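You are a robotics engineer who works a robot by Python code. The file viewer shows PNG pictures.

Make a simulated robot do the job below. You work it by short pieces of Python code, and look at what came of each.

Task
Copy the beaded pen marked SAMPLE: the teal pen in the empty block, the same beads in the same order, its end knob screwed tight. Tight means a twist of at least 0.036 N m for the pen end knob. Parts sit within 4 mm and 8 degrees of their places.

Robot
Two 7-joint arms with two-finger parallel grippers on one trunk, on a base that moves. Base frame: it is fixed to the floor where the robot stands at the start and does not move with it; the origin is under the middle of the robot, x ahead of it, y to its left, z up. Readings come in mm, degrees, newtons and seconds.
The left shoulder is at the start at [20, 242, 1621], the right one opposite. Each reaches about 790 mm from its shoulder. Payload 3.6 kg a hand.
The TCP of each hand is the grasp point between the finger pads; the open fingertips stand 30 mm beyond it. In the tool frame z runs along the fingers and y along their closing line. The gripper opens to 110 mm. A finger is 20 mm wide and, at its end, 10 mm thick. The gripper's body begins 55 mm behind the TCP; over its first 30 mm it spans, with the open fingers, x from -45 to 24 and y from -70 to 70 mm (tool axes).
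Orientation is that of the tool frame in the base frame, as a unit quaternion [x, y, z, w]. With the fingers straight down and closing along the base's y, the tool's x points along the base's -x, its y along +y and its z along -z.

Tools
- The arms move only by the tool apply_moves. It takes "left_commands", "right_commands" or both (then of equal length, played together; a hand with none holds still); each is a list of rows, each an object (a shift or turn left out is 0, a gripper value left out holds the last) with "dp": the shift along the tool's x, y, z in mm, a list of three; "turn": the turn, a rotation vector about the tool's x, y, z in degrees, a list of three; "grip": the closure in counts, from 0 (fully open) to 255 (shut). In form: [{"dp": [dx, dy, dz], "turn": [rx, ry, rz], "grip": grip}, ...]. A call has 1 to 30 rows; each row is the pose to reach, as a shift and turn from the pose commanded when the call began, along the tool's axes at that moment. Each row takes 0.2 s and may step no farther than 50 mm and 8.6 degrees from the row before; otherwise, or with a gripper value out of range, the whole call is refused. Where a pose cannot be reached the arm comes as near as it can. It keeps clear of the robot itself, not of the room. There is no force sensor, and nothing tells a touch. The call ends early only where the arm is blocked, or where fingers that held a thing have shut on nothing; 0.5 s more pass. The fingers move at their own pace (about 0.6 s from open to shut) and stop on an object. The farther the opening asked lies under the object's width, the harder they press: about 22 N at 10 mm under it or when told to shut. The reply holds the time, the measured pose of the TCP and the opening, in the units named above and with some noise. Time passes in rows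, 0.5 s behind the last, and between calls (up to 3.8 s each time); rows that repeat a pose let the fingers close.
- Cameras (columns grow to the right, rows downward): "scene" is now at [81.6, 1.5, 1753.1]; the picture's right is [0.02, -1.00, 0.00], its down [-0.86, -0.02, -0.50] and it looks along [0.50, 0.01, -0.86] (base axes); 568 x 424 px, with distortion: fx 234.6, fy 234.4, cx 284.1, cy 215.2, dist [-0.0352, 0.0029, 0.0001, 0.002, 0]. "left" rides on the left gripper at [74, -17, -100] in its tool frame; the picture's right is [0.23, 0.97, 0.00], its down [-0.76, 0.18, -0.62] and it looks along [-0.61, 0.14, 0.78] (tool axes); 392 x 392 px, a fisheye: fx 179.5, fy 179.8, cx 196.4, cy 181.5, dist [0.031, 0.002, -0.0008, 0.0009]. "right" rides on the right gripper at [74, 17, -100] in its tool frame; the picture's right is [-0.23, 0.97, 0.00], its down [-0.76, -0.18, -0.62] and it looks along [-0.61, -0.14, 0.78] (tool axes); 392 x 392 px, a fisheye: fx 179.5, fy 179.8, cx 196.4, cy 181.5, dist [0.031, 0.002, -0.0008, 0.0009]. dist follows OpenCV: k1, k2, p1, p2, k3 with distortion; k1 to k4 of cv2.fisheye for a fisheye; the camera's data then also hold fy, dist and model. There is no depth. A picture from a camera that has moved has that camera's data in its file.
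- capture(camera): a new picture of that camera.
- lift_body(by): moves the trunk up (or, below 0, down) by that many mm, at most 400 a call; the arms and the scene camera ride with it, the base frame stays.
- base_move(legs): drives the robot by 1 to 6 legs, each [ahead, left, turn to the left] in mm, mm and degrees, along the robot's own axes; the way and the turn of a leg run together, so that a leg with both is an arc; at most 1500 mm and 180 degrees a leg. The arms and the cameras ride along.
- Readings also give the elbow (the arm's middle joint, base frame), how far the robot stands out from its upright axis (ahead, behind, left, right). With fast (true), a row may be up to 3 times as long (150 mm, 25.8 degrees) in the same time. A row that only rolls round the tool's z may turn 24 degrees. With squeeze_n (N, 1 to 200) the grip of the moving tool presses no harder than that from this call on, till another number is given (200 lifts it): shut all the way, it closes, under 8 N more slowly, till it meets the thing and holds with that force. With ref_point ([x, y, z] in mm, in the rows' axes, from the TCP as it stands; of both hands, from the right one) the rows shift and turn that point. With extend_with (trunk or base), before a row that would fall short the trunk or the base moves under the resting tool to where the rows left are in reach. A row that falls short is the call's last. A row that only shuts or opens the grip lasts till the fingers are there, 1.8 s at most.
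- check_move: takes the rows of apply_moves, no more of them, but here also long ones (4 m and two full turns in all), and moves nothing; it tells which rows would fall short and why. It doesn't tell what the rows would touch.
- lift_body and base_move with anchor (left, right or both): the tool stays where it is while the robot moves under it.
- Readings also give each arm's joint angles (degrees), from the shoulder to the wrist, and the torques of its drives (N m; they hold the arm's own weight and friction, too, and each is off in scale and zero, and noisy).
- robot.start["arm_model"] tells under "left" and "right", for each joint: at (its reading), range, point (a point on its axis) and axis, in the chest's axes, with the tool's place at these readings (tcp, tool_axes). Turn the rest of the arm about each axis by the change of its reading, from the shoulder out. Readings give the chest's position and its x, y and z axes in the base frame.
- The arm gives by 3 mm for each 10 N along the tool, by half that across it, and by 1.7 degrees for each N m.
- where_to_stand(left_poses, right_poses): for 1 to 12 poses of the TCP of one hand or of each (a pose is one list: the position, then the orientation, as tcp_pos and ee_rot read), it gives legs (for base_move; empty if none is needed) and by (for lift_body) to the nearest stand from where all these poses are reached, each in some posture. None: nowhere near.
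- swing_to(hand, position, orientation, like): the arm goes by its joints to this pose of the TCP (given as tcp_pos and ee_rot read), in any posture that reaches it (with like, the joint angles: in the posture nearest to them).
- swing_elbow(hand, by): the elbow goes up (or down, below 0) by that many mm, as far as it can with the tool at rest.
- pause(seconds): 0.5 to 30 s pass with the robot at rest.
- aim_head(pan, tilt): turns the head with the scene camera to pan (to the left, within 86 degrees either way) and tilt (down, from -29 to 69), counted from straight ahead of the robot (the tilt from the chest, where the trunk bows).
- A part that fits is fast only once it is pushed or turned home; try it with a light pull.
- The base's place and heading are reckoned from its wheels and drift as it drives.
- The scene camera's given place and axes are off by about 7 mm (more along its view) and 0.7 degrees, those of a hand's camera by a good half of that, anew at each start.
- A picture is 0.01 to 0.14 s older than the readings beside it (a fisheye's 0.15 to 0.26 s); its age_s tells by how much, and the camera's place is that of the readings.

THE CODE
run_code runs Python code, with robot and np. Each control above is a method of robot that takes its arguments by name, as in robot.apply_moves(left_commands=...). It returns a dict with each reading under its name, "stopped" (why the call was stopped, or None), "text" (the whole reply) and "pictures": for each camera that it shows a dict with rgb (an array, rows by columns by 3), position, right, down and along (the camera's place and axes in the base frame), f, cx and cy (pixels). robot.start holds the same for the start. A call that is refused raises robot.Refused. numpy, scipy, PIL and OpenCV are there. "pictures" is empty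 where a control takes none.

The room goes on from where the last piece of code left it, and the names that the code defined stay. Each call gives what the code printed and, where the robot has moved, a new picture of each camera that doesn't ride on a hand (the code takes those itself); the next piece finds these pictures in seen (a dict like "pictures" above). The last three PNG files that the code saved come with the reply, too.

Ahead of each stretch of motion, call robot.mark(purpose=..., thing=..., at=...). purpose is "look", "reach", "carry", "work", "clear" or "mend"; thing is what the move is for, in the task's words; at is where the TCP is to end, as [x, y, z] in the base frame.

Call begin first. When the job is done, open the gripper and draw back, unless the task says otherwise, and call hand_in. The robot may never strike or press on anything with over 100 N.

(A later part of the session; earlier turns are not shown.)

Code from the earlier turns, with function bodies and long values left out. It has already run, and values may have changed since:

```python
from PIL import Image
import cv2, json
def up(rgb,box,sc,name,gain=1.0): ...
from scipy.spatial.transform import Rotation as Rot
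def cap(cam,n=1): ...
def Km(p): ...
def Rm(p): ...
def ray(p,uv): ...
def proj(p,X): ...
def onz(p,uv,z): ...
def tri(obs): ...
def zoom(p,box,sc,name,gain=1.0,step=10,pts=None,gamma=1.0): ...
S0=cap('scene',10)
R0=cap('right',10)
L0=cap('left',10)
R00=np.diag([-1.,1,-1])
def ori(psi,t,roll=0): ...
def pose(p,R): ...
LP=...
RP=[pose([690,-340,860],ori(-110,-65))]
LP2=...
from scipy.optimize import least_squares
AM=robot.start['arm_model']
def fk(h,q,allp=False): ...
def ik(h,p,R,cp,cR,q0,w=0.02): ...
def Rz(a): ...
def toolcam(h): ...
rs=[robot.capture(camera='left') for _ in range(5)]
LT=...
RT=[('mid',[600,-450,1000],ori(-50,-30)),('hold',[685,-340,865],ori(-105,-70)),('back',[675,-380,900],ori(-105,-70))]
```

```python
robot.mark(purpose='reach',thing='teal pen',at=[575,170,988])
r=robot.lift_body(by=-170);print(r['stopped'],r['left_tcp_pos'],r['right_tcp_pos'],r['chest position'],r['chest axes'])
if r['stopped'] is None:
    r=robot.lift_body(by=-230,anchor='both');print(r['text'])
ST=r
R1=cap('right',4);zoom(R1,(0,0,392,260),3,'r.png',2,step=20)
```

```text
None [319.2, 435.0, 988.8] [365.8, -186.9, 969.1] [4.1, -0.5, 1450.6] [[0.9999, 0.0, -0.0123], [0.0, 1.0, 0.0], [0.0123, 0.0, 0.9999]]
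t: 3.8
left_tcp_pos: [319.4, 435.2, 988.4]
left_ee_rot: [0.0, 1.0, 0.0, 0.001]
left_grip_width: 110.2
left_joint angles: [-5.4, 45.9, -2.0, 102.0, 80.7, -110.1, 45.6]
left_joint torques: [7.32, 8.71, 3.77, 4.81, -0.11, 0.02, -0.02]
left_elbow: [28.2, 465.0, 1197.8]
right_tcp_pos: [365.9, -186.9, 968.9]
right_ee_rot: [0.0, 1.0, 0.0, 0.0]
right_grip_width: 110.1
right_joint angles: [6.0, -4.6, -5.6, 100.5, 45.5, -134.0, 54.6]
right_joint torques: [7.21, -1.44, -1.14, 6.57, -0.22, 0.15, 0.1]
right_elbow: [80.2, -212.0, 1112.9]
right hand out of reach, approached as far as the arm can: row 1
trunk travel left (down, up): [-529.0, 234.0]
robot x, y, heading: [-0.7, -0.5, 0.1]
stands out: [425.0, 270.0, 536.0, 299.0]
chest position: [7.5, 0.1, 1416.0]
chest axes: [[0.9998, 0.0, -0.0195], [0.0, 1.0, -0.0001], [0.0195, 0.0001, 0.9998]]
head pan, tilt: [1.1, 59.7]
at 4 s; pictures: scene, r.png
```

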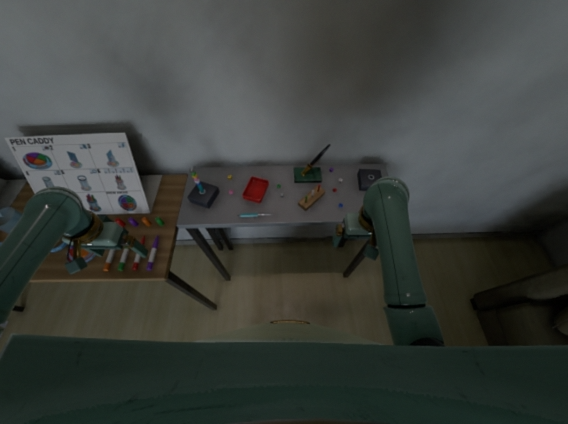

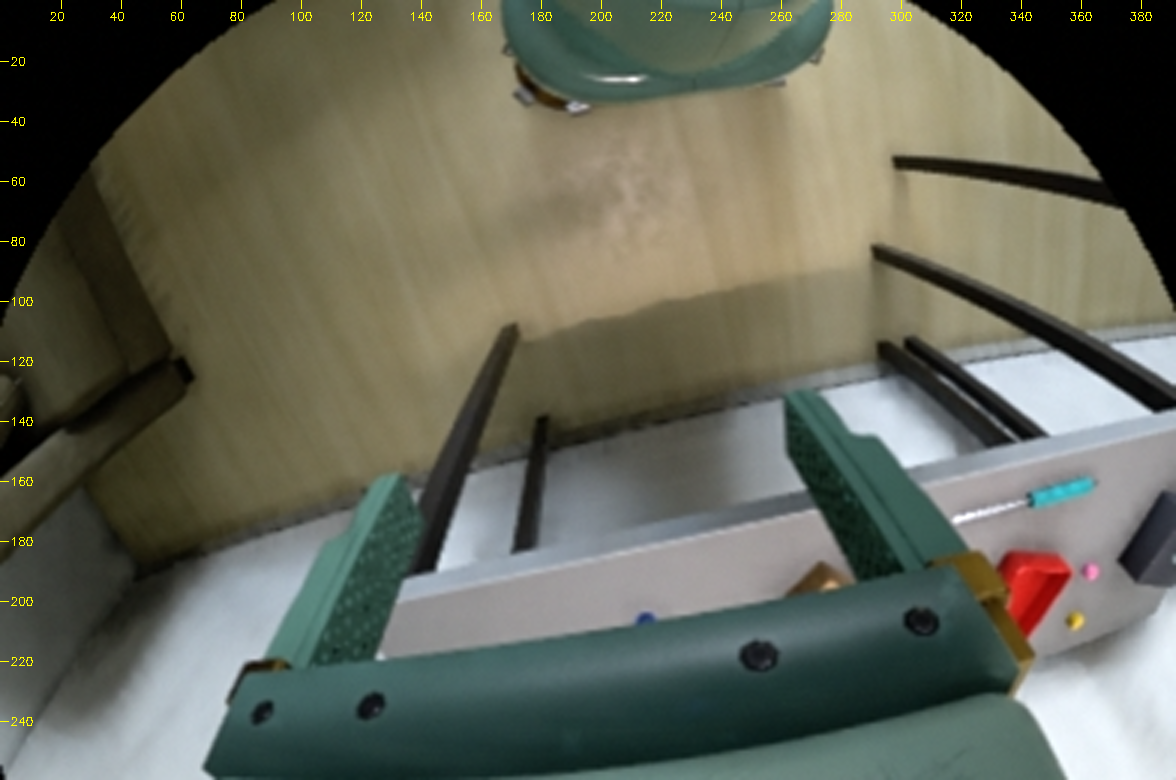

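```python
from scipy.spatial.transform import Slerp
CMD={}
def sync(r,hs=('left','right')):
    for h in hs: CMD[h]=(np.array(r[h+'_tcp_pos'],float),Rot.from_quat(r[h+'_ee_rot']).as_matrix())
sync(ST)
def path(h,wps,step=40,astep=7.5,n=None,ease=True):
    pts=[CMD[h]]+[(np.array(p,float),R) for p,R in wps]
    L=[max(np.linalg.norm(b[0]-a[0])/step,np.degrees(Rot.from_matrix(a[1].T@b[1]).magnitude())/astep,1e-6) for a,b in zip(pts[:-1],pts[1:])]
    s=np.r_[0,np.cumsum(L)]
    if n is None: n=max(1,int(np.ceil(s[-1]+(1 if ease and s[-1]>1 else 0))))
    w=np.ones(n)
    if ease and n>2: w[0]=w[-1]=.5
    u=np.clip(np.cumsum(w)/w.sum()*s[-1],0,s[-1])
    sl=Slerp(s,Rot.from_matrix(np.array([q[1] for q in pts])));PP=np.array([q[0] for q in pts])
    return [(np.array([np.interp(x,s,PP[:,i]) for i in range(3)]),sl(x).as_matrix()) for x in u]
def rows(h,ps,grip=None):
    p0,R_=CMD[h];out=[]
    for i,(p,R) in enumerate(ps):
        d={'dp':[float(v) for v in R_.T@(p-p0)],'turn':[float(v) for v in Rot.from_matrix(R_.T@R).as_rotvec(degrees=True)]}
        g=grip[i] if isinstance(grip,list) else grip
        if g is not None: d['grip']=int(g)
        out.append(d)
    return out
def G(w): return int(round(255*(1-w/110.)))
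def show(r,hs=('left','right')):
    print('t',r['t'],'stopped',r['stopped'],[l for l in r['text'].split('\n') if not l.startswith(('t:','left_','right_','trunk','robot x','stands','chest','head'))],'chest',r['chest position'])
    for h in hs: print(' ',h,r[h+'_tcp_pos'],'err',(np.array(r[h+'_tcp_pos'])-CMD[h][0]).round(1),Rot.from_matrix(Rot.from_quat(r[h+'_ee_rot']).as_matrix()@CMD[h][1].T).as_rotvec(degrees=True).round(1),'w',r[h+'_grip_width'],'q',r[h+'_joint angles'],'tq',r[h+'_joint torques'],'el',r[h+'_elbow'])
LOG=[]
def run(left=None,right=None,gl=None,gr=None,**kw):
    global ST
    a={}
    if left is not None: a['left_commands']=rows('left',left,gl)
    if right is not None: a['right_commands']=rows('right',right,gr)
    r=robot.apply_moves(**a,**kw);ST=r
    hs=[]
    if left is not None: CMD['left']=left[-1];hs.append('left')
    if right is not None: CMD['right']=right[-1];hs.append('right')
    LOG.append(({k:v for k,v in r.items() if k!='pictures'},dict(CMD)))
    show(r,hs);return r
def chk(left=None,right=None):
    a={}
    if left is not None: a['left_commands']=rows('left',left)
    if right is not None: a['right_commands']=rows('right',right)
    print(robot.check_move(**a)['text'])
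B=np.array([220,-235,-195.]);BY=-5
def pre(p,R): return (Rz(-BY)@(np.array(p)-B),Rz(-BY)@R)
tl=pre([527,85,930],ori(-88,-38));tr=pre([655,-480,940],ori(-105,-65))
print(tl[0],tr[0])
pr=path('right',[tr]);pl=path('left',[tl],n=len(pr));print(len(pr))
chk(pl,pr)
```

```text
[ 277.94  345.54 1125.  ] [ 454.7  -206.15 1135.  ]
17
every row is in reach
at 4 s; pictures: scene
```

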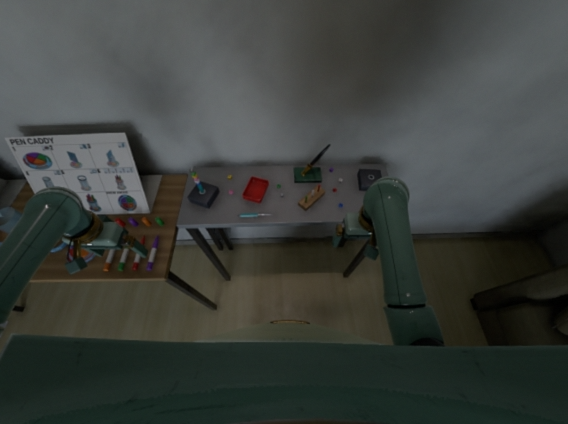

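```python
S1=cap('scene',8);L1=cap('left',8)
robot.mark(purpose='reach',thing='teal pen',at=[527,85,930])
r=run(pl,pr,G(36),G(44))
if r['stopped'] is None:
    r=robot.lift_body(by=-195);ST=r;print(r['text'])
R2=cap('right',4);zoom(R2,(0,0,392,260),3,'r.png',2,step=20)
L2=cap('left',4);zoom(L2,(0,0,392,260),3,'l.png',2,step=20)
```

```text
t 8.7 stopped None ["left joints allow a turn about the tool's z of: [230.0, -130.0]", "right joints allow a turn about the tool's z of: [70.0, -340.0]"] chest [7.7, 0.0, 1416.1]
  left [278.5, 346.6, 1124.8] err [ 0.6  1.1 -0.2] [ 0.2  0.4 -0.2] w 35.5 q [67.9, 59.2, -95.7, 131.4, 128.6, -159.5, 61.4] tq [9.98, 2.34, 4.28, 2.77, -0.06, -0.21, 0.02] el [195.3, 495.9, 1339.4]
  right [454.4, -207.1, 1134.7] err [-0.3 -0.9 -0.3] [ 0.2 -0.  -0.1] w 44.0 q [20.5, 35.4, -14.1, 90.0, 125.6, -90.0, 136.2] tq [9.42, 6.09, 4.8, 5.86, 0.6, 0.62, 0.1] el [141.9, -417.8, 1180.8]
t: 11.7
left_tcp_pos: [275.9, 346.6, 929.8]
left_ee_rot: [0.627, 0.707, 0.215, -0.245]
left_grip_width: 35.5
left_joint angles: [101.2, 54.7, -130.4, 138.4, 112.3, -128.3, 51.3]
left_joint torques: [9.92, -0.47, 3.45, 2.43, -0.06, -0.3, -0.02]
left_elbow: [261.9, 484.7, 1213.0]
right_tcp_pos: [454.1, -207.1, 940.7]
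right_ee_rot: [0.646, 0.543, 0.412, -0.345]
right_grip_width: 44.0
right_joint angles: [29.0, 54.6, -35.1, 99.1, 135.3, -65.1, 123.1]
right_joint torques: [8.11, 7.22, 6.41, 4.36, 0.49, 0.42, 0.07]
right_elbow: [156.5, -486.1, 1047.7]
trunk travel left (down, up): [-334.0, 429.0]
robot x, y, heading: [-0.7, -0.5, 0.1]
stands out: [503.0, 270.0, 557.0, 563.0]
chest position: [43.9, -0.0, 1221.0]
chest axes: [[0.993, 0.0, -0.1183], [0.0, 1.0, 0.0], [0.1183, 0.0, 0.993]]
head pan, tilt: [1.1, 59.7]
at 12 s; pictures: scene, r.png, l.png
```

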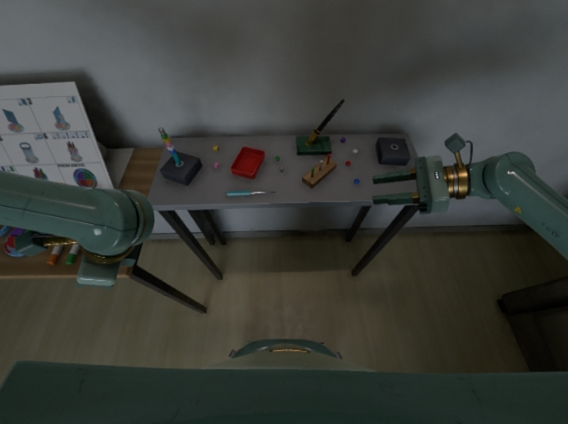

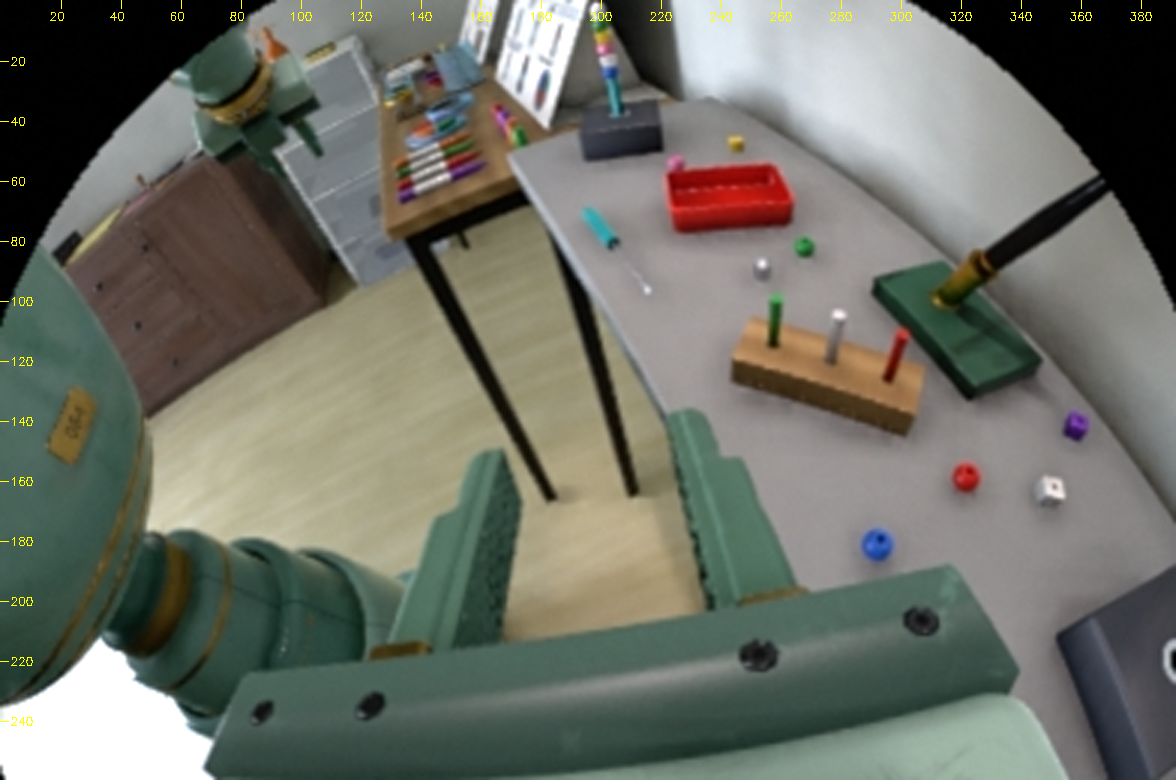

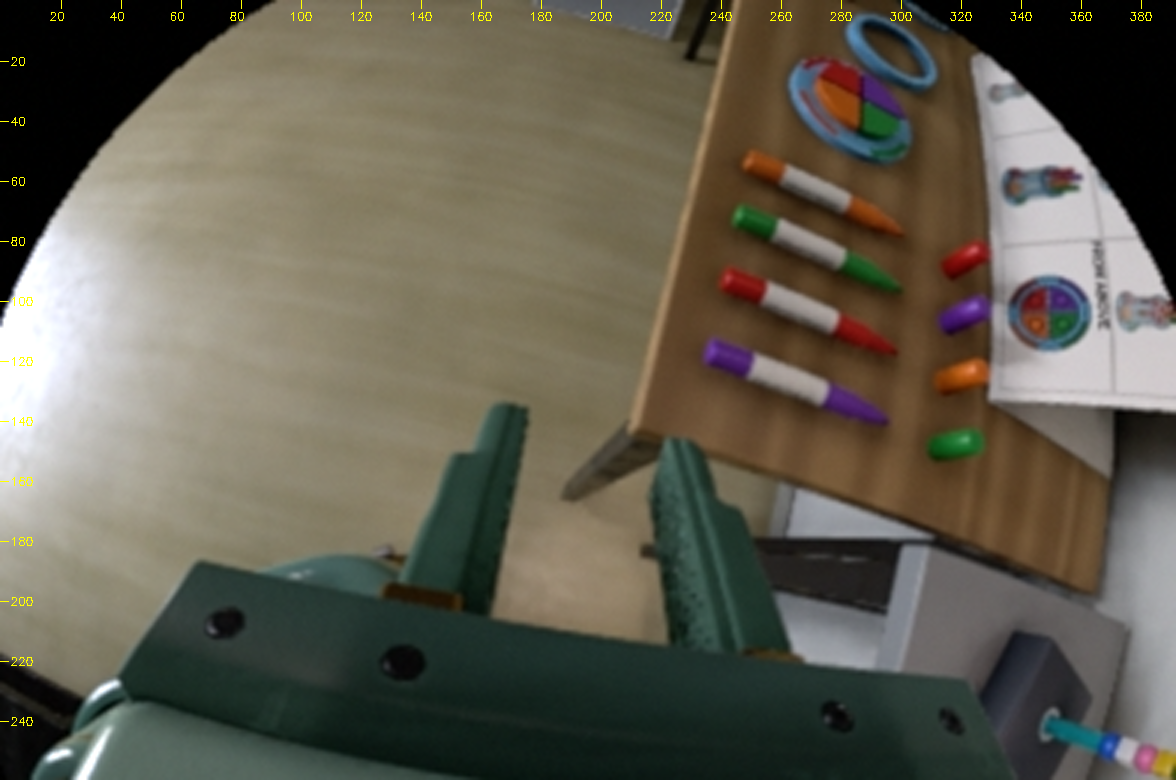

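```python
S2=cap('scene',12);R2=cap('right',12);L2=cap('left',12)
zoom(S2,(145,95,285,215),10,'a.png',1.7)
zoom(S2,(280,95,480,220),8,'b.png',1.7)
zoom(R2,(180,0,392,240),6,'r.png',1.7)
```

```text
at 12 s; pictures: a.png, b.png, r.png
```

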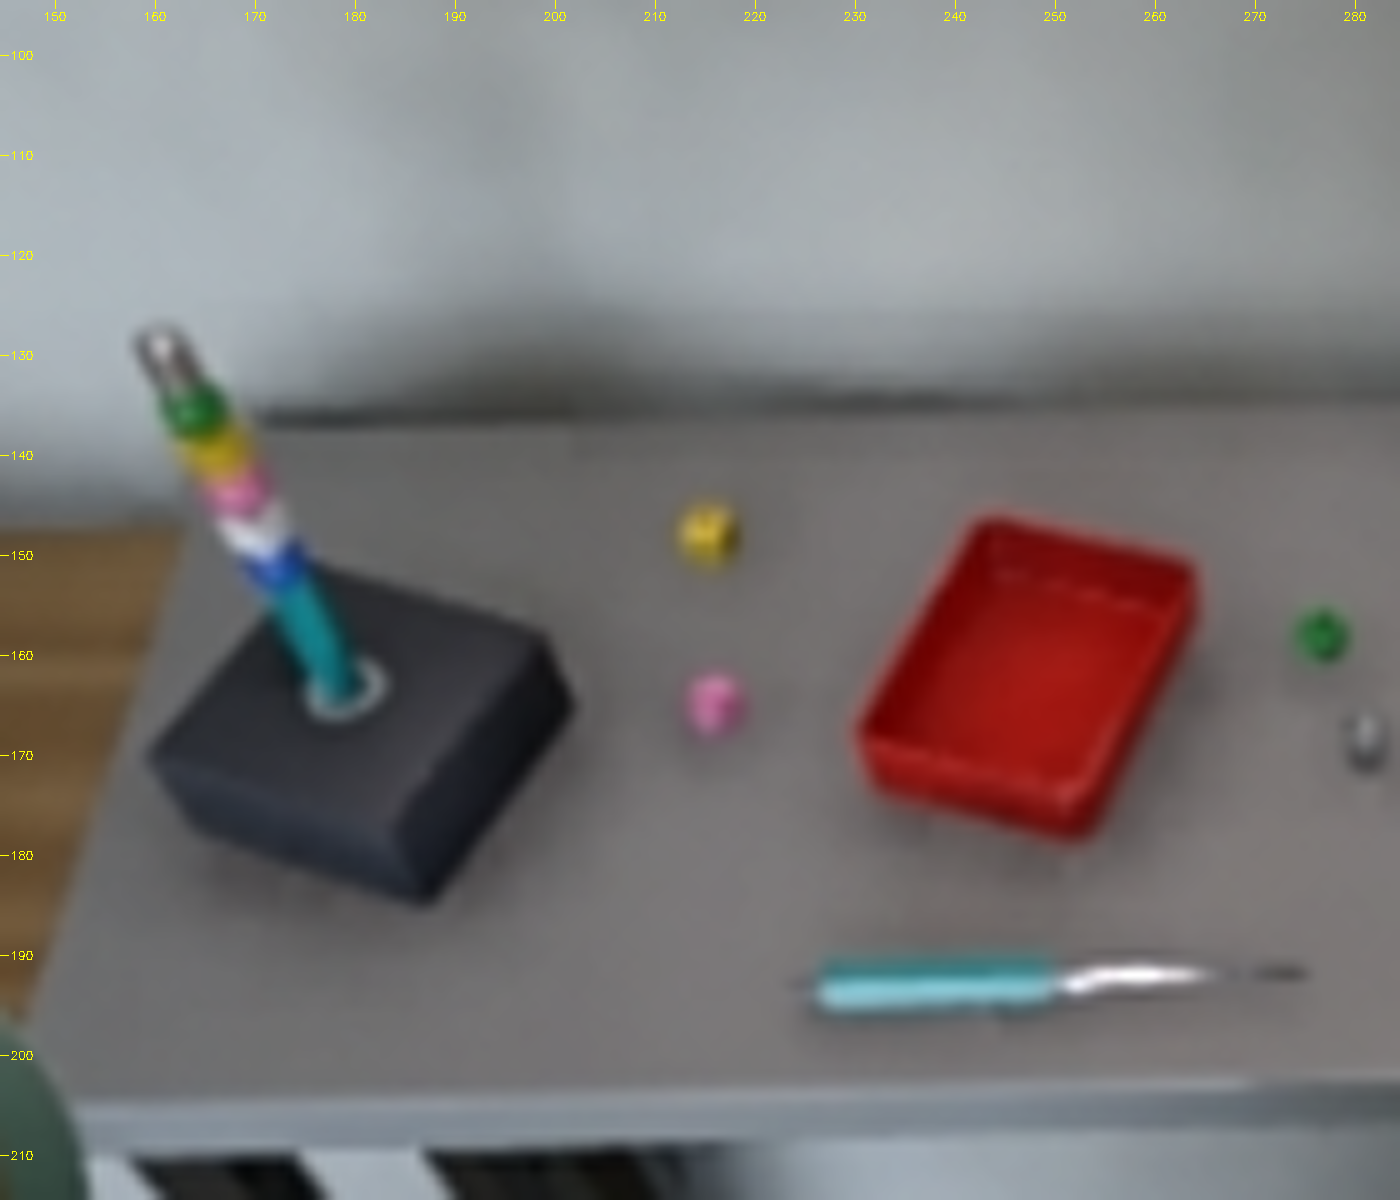

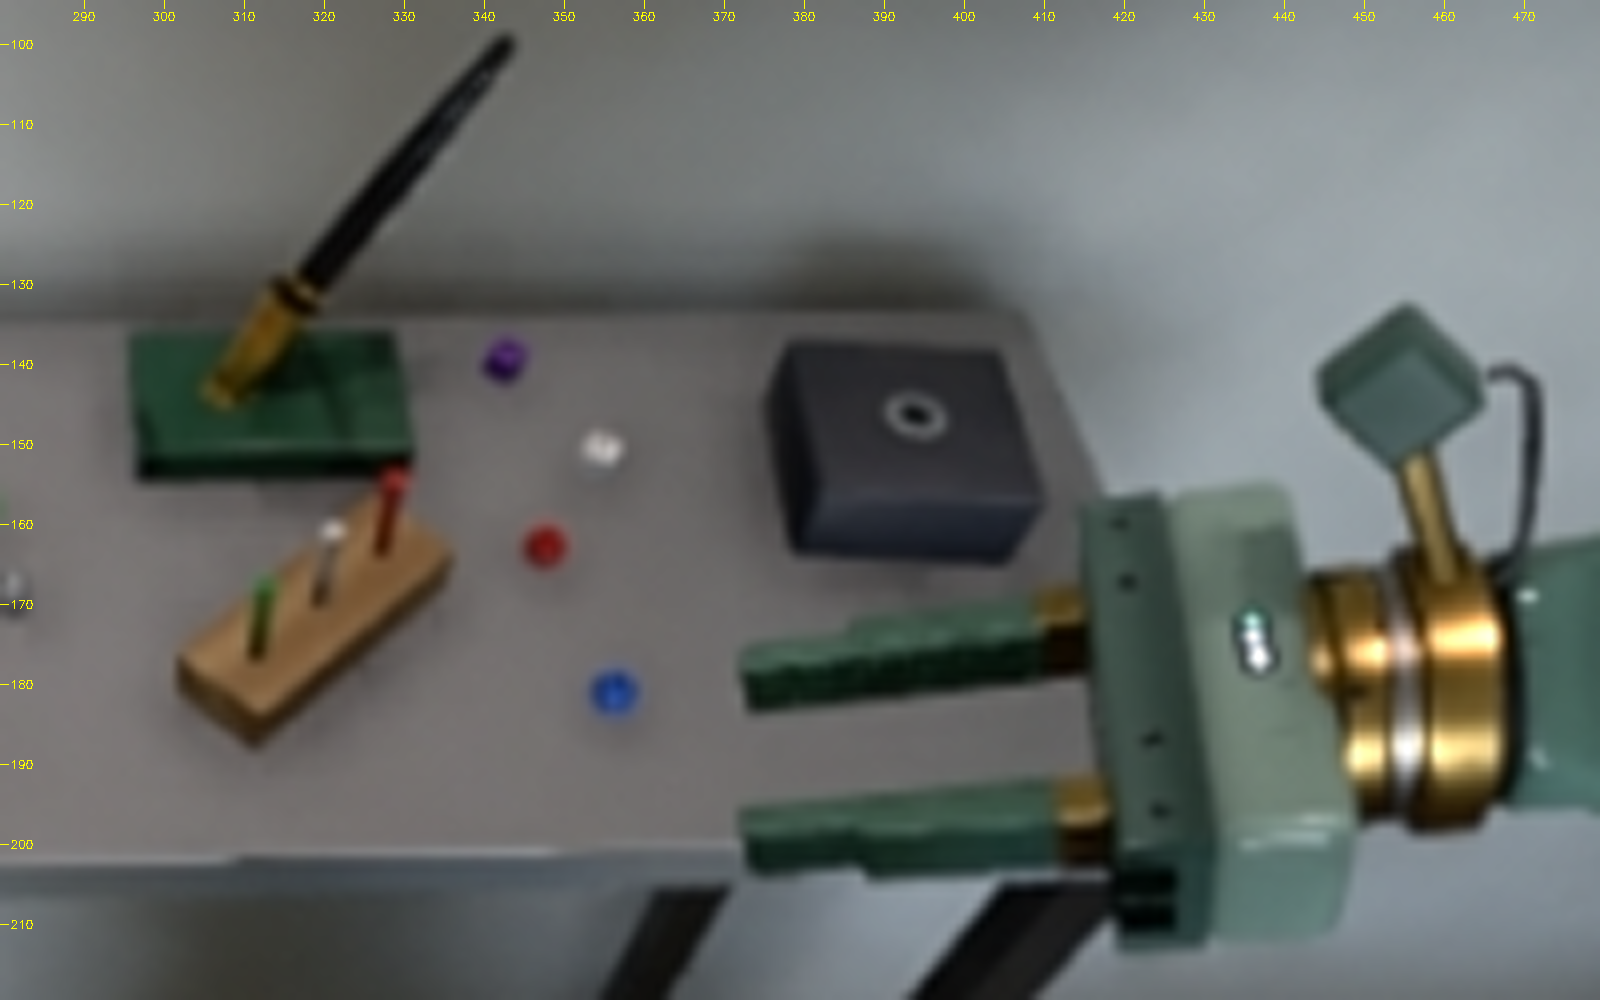

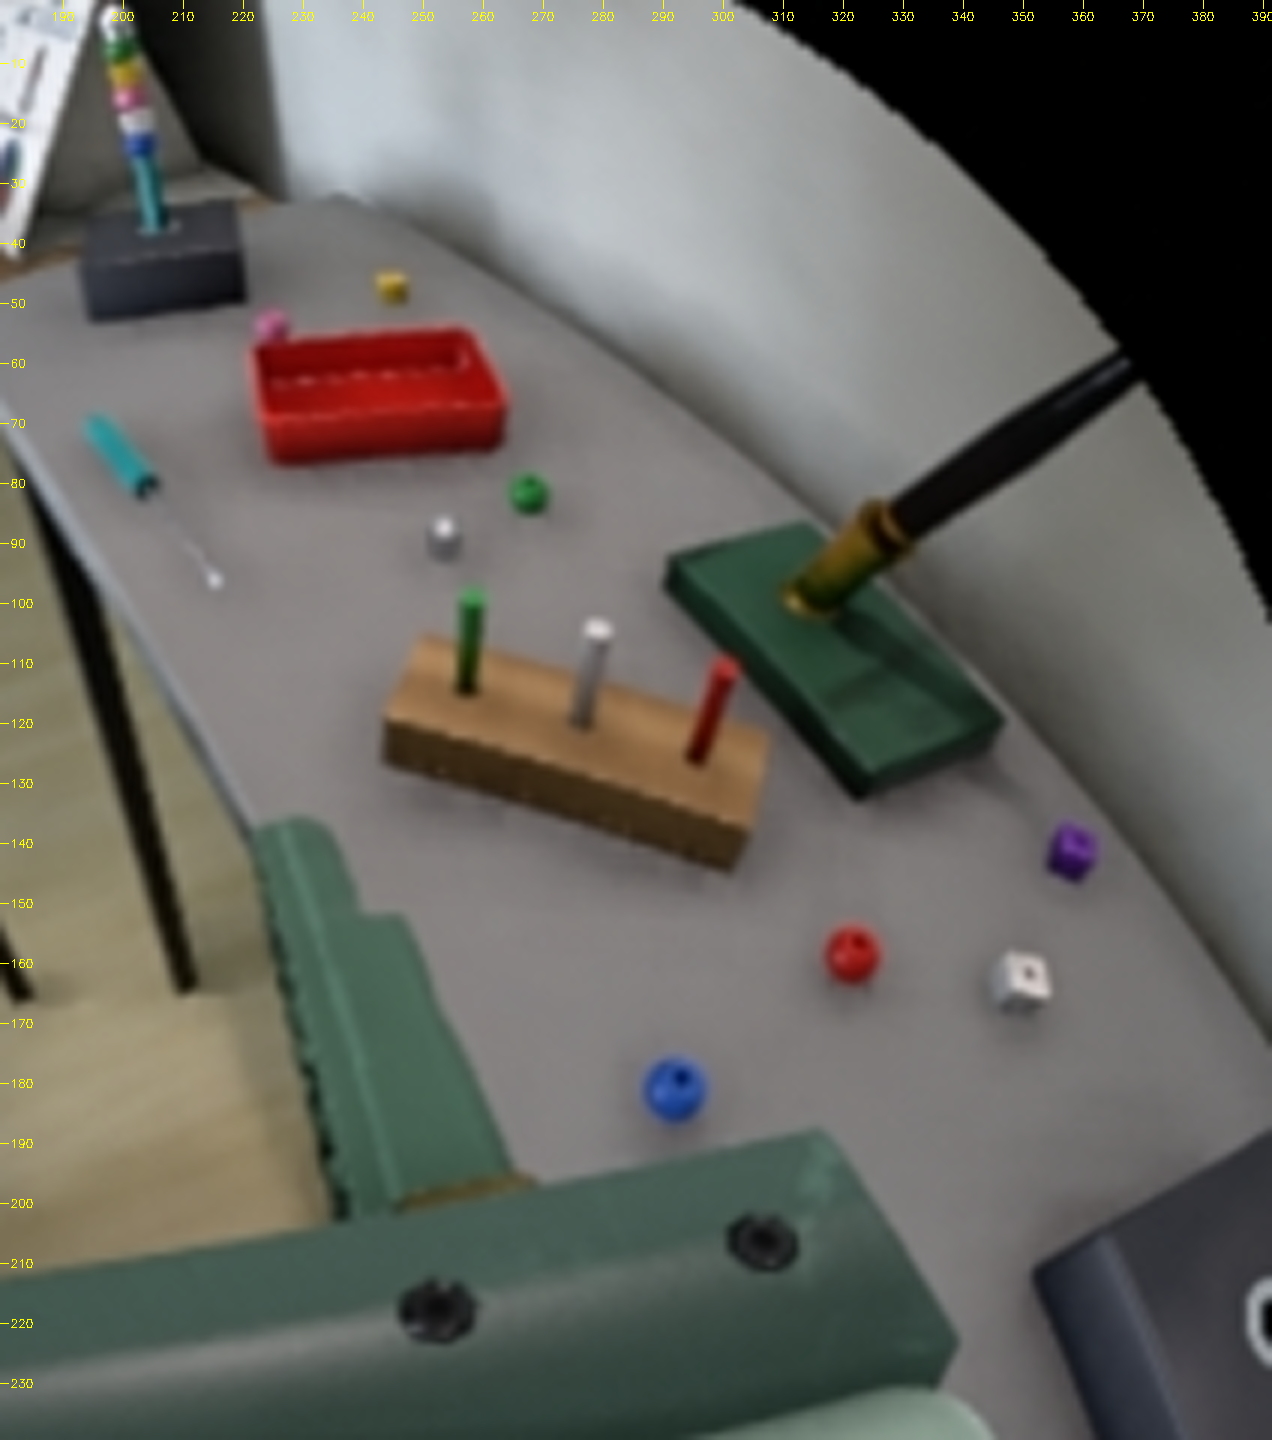

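```python
robot.mark(purpose='reach',thing='teal pen',at=[495,86,930])
r=robot.base_move(legs=[[190,-235,0]]) if False else None
r=robot.base_move(legs=[[200,-226,-5]]);ST=r;print(r['text']);sync(r)
S3=cap('scene',12);R3=cap('right',12);L3=cap('left',12)
zoom(S3,(40,110,380,300),4,'a.png',1.7,step=20)
zoom(R3,(60,0,392,240),4,'r.png',1.7,step=20)
zoom(L3,(60,0,392,240),4,'l.png',1.7,step=20)
```

```text
t: 14.4
left_tcp_pos: [495.7, 82.9, 929.7]
left_ee_rot: [0.659, 0.678, 0.225, -0.236]
left_grip_width: 35.5
left_joint angles: [101.1, 54.7, -130.3, 138.3, 112.3, -128.3, 51.3]
left_joint torques: [10.12, 0.43, 3.04, 2.74, -0.04, -0.35, 0.03]
left_elbow: [490.7, 222.9, 1216.1]
right_tcp_pos: [624.0, -483.3, 939.6]
right_ee_rot: [0.669, 0.513, 0.426, -0.327]
right_grip_width: 44.0
right_joint angles: [28.9, 54.5, -35.1, 99.0, 135.3, -65.2, 123.1]
right_joint torques: [8.37, 7.86, 6.21, 4.71, 0.48, 0.54, 0.09]
right_elbow: [302.4, -735.6, 1046.5]
trunk travel left (down, up): [-335.0, 429.0]
robot x, y, heading: [190.1, -235.8, -4.9]
stands out: [503.0, 298.0, 556.0, 564.0]
chest position: [232.9, -241.3, 1221.6]
chest axes: [[0.9889, -0.0888, -0.1188], [0.0895, 0.996, 0.0008], [0.1182, -0.0114, 0.9929]]
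head pan, tilt: [1.1, 59.7]
at 14 s; pictures: scene, a.png, r.png, l.png
```

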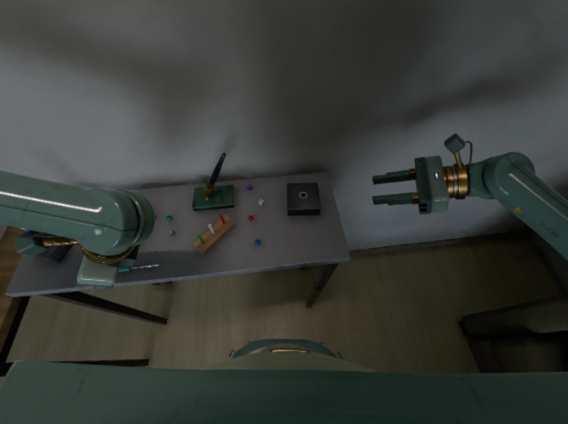

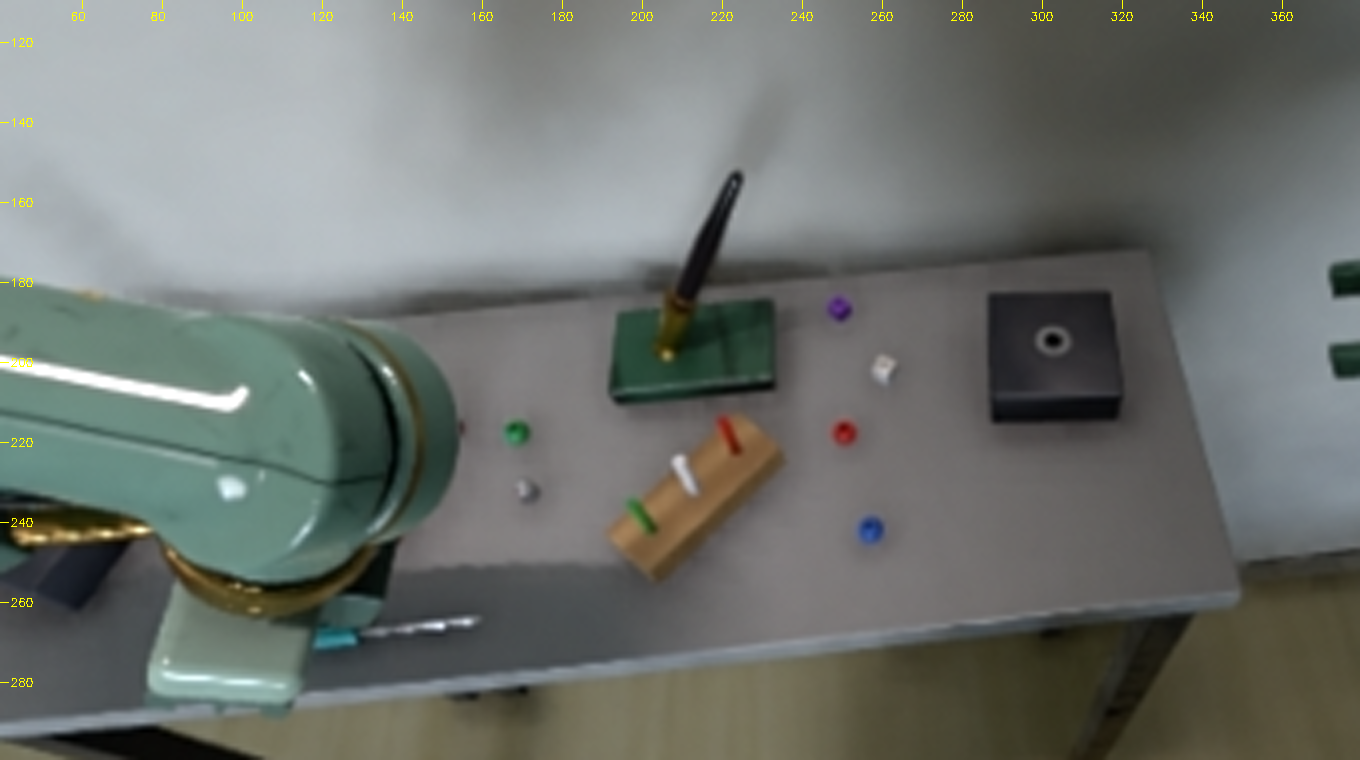

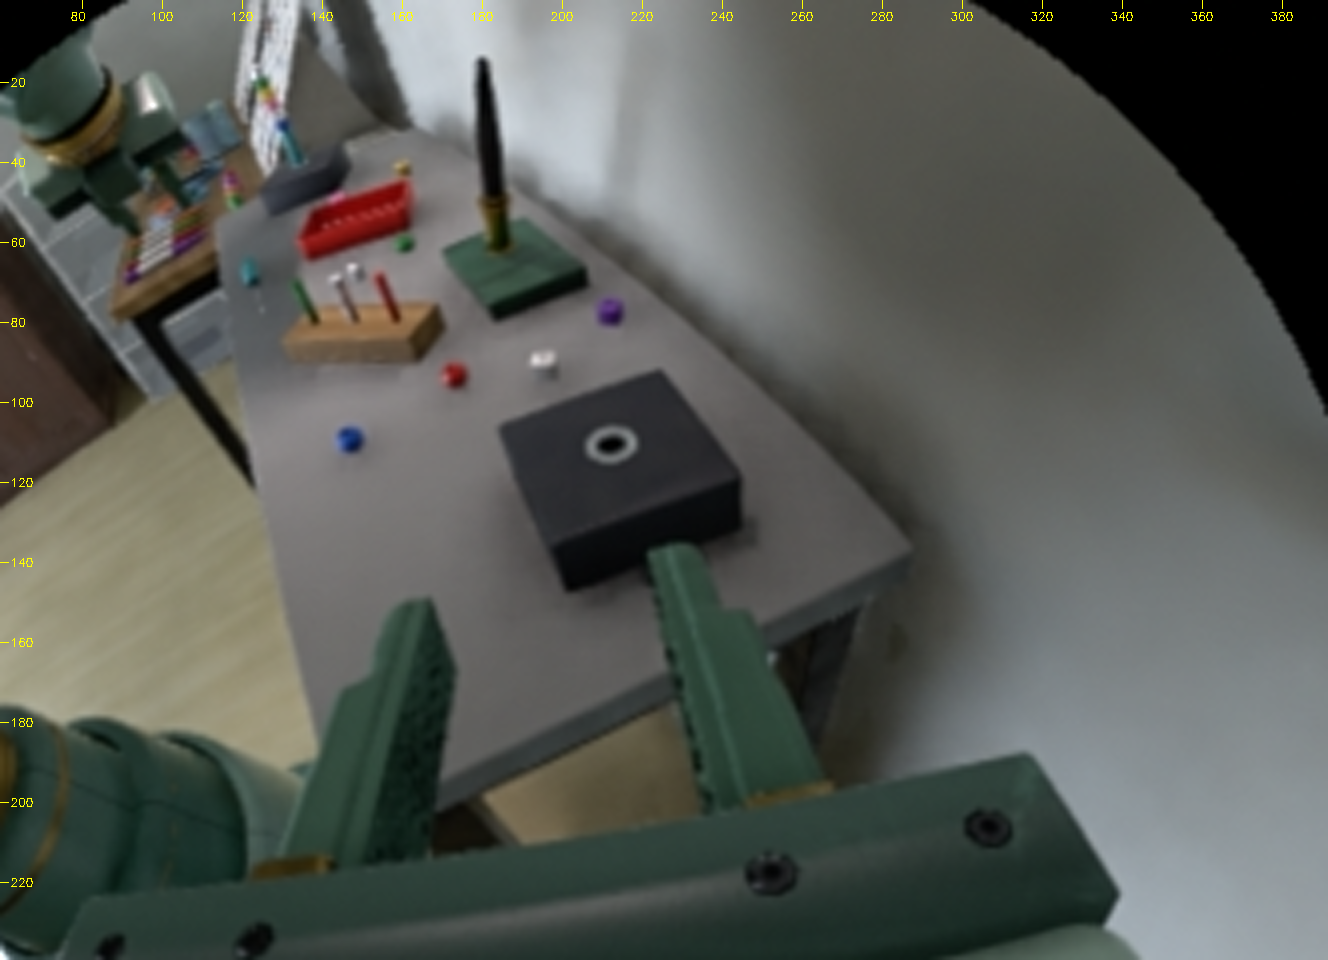

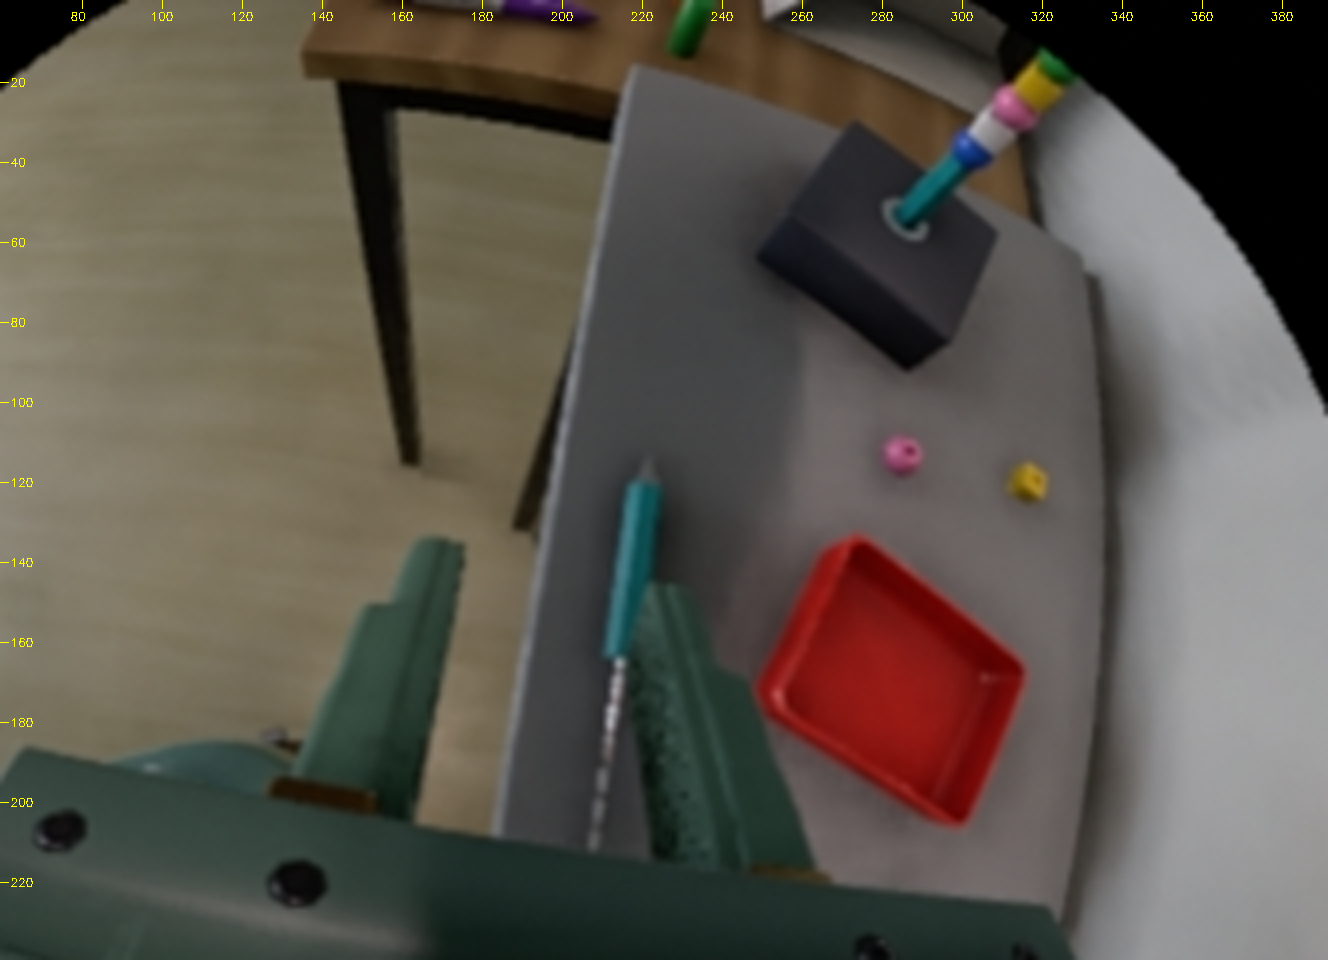

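```python
def tiles(items,name,hw=12,sc=16,gain=1.8,cols=4,step=5,gamma=1.0):
    ims=[]
    for it in items:
        p,uv=it[0],it[1];pts=it[2] if len(it)>2 else None
        H,W=p['rgb'].shape[:2]
        x0=int(np.clip(round(uv[0])-hw,0,W-2*hw));y0=int(np.clip(round(uv[1])-hw,0,H-2*hw))
        zoom(p,(x0,y0,x0+2*hw,y0+2*hw),sc,'/tmp/t.bmp',gain,step,pts,gamma);ims.append(np.array(Image.open('/tmp/t.bmp')))
    cols=min(cols,len(ims))
    while len(ims)%cols: ims.append(ims[0]*0)
    Image.fromarray(np.vstack([np.hstack(ims[i:i+cols]) for i in range(0,len(ims),cols)])).save(name)
tiles([(R3,(212,110)),(S3,(303,194)),(R2,(201,76)),(L3,(221,122)),(L3,(214,160)),(L3,(288,52)),(R2,(254,89)),(R3,(123,70))],'a.png')
zoom(L3,(140,105,260,215),10,'l.png',2.2,step=5,gamma=.8)
zoom(R3,(135,125,265,215),10,'r.png',2.0,step=5,gamma=.8)
```

```text
at 14 s; pictures: a.png, l.png, r.png
```

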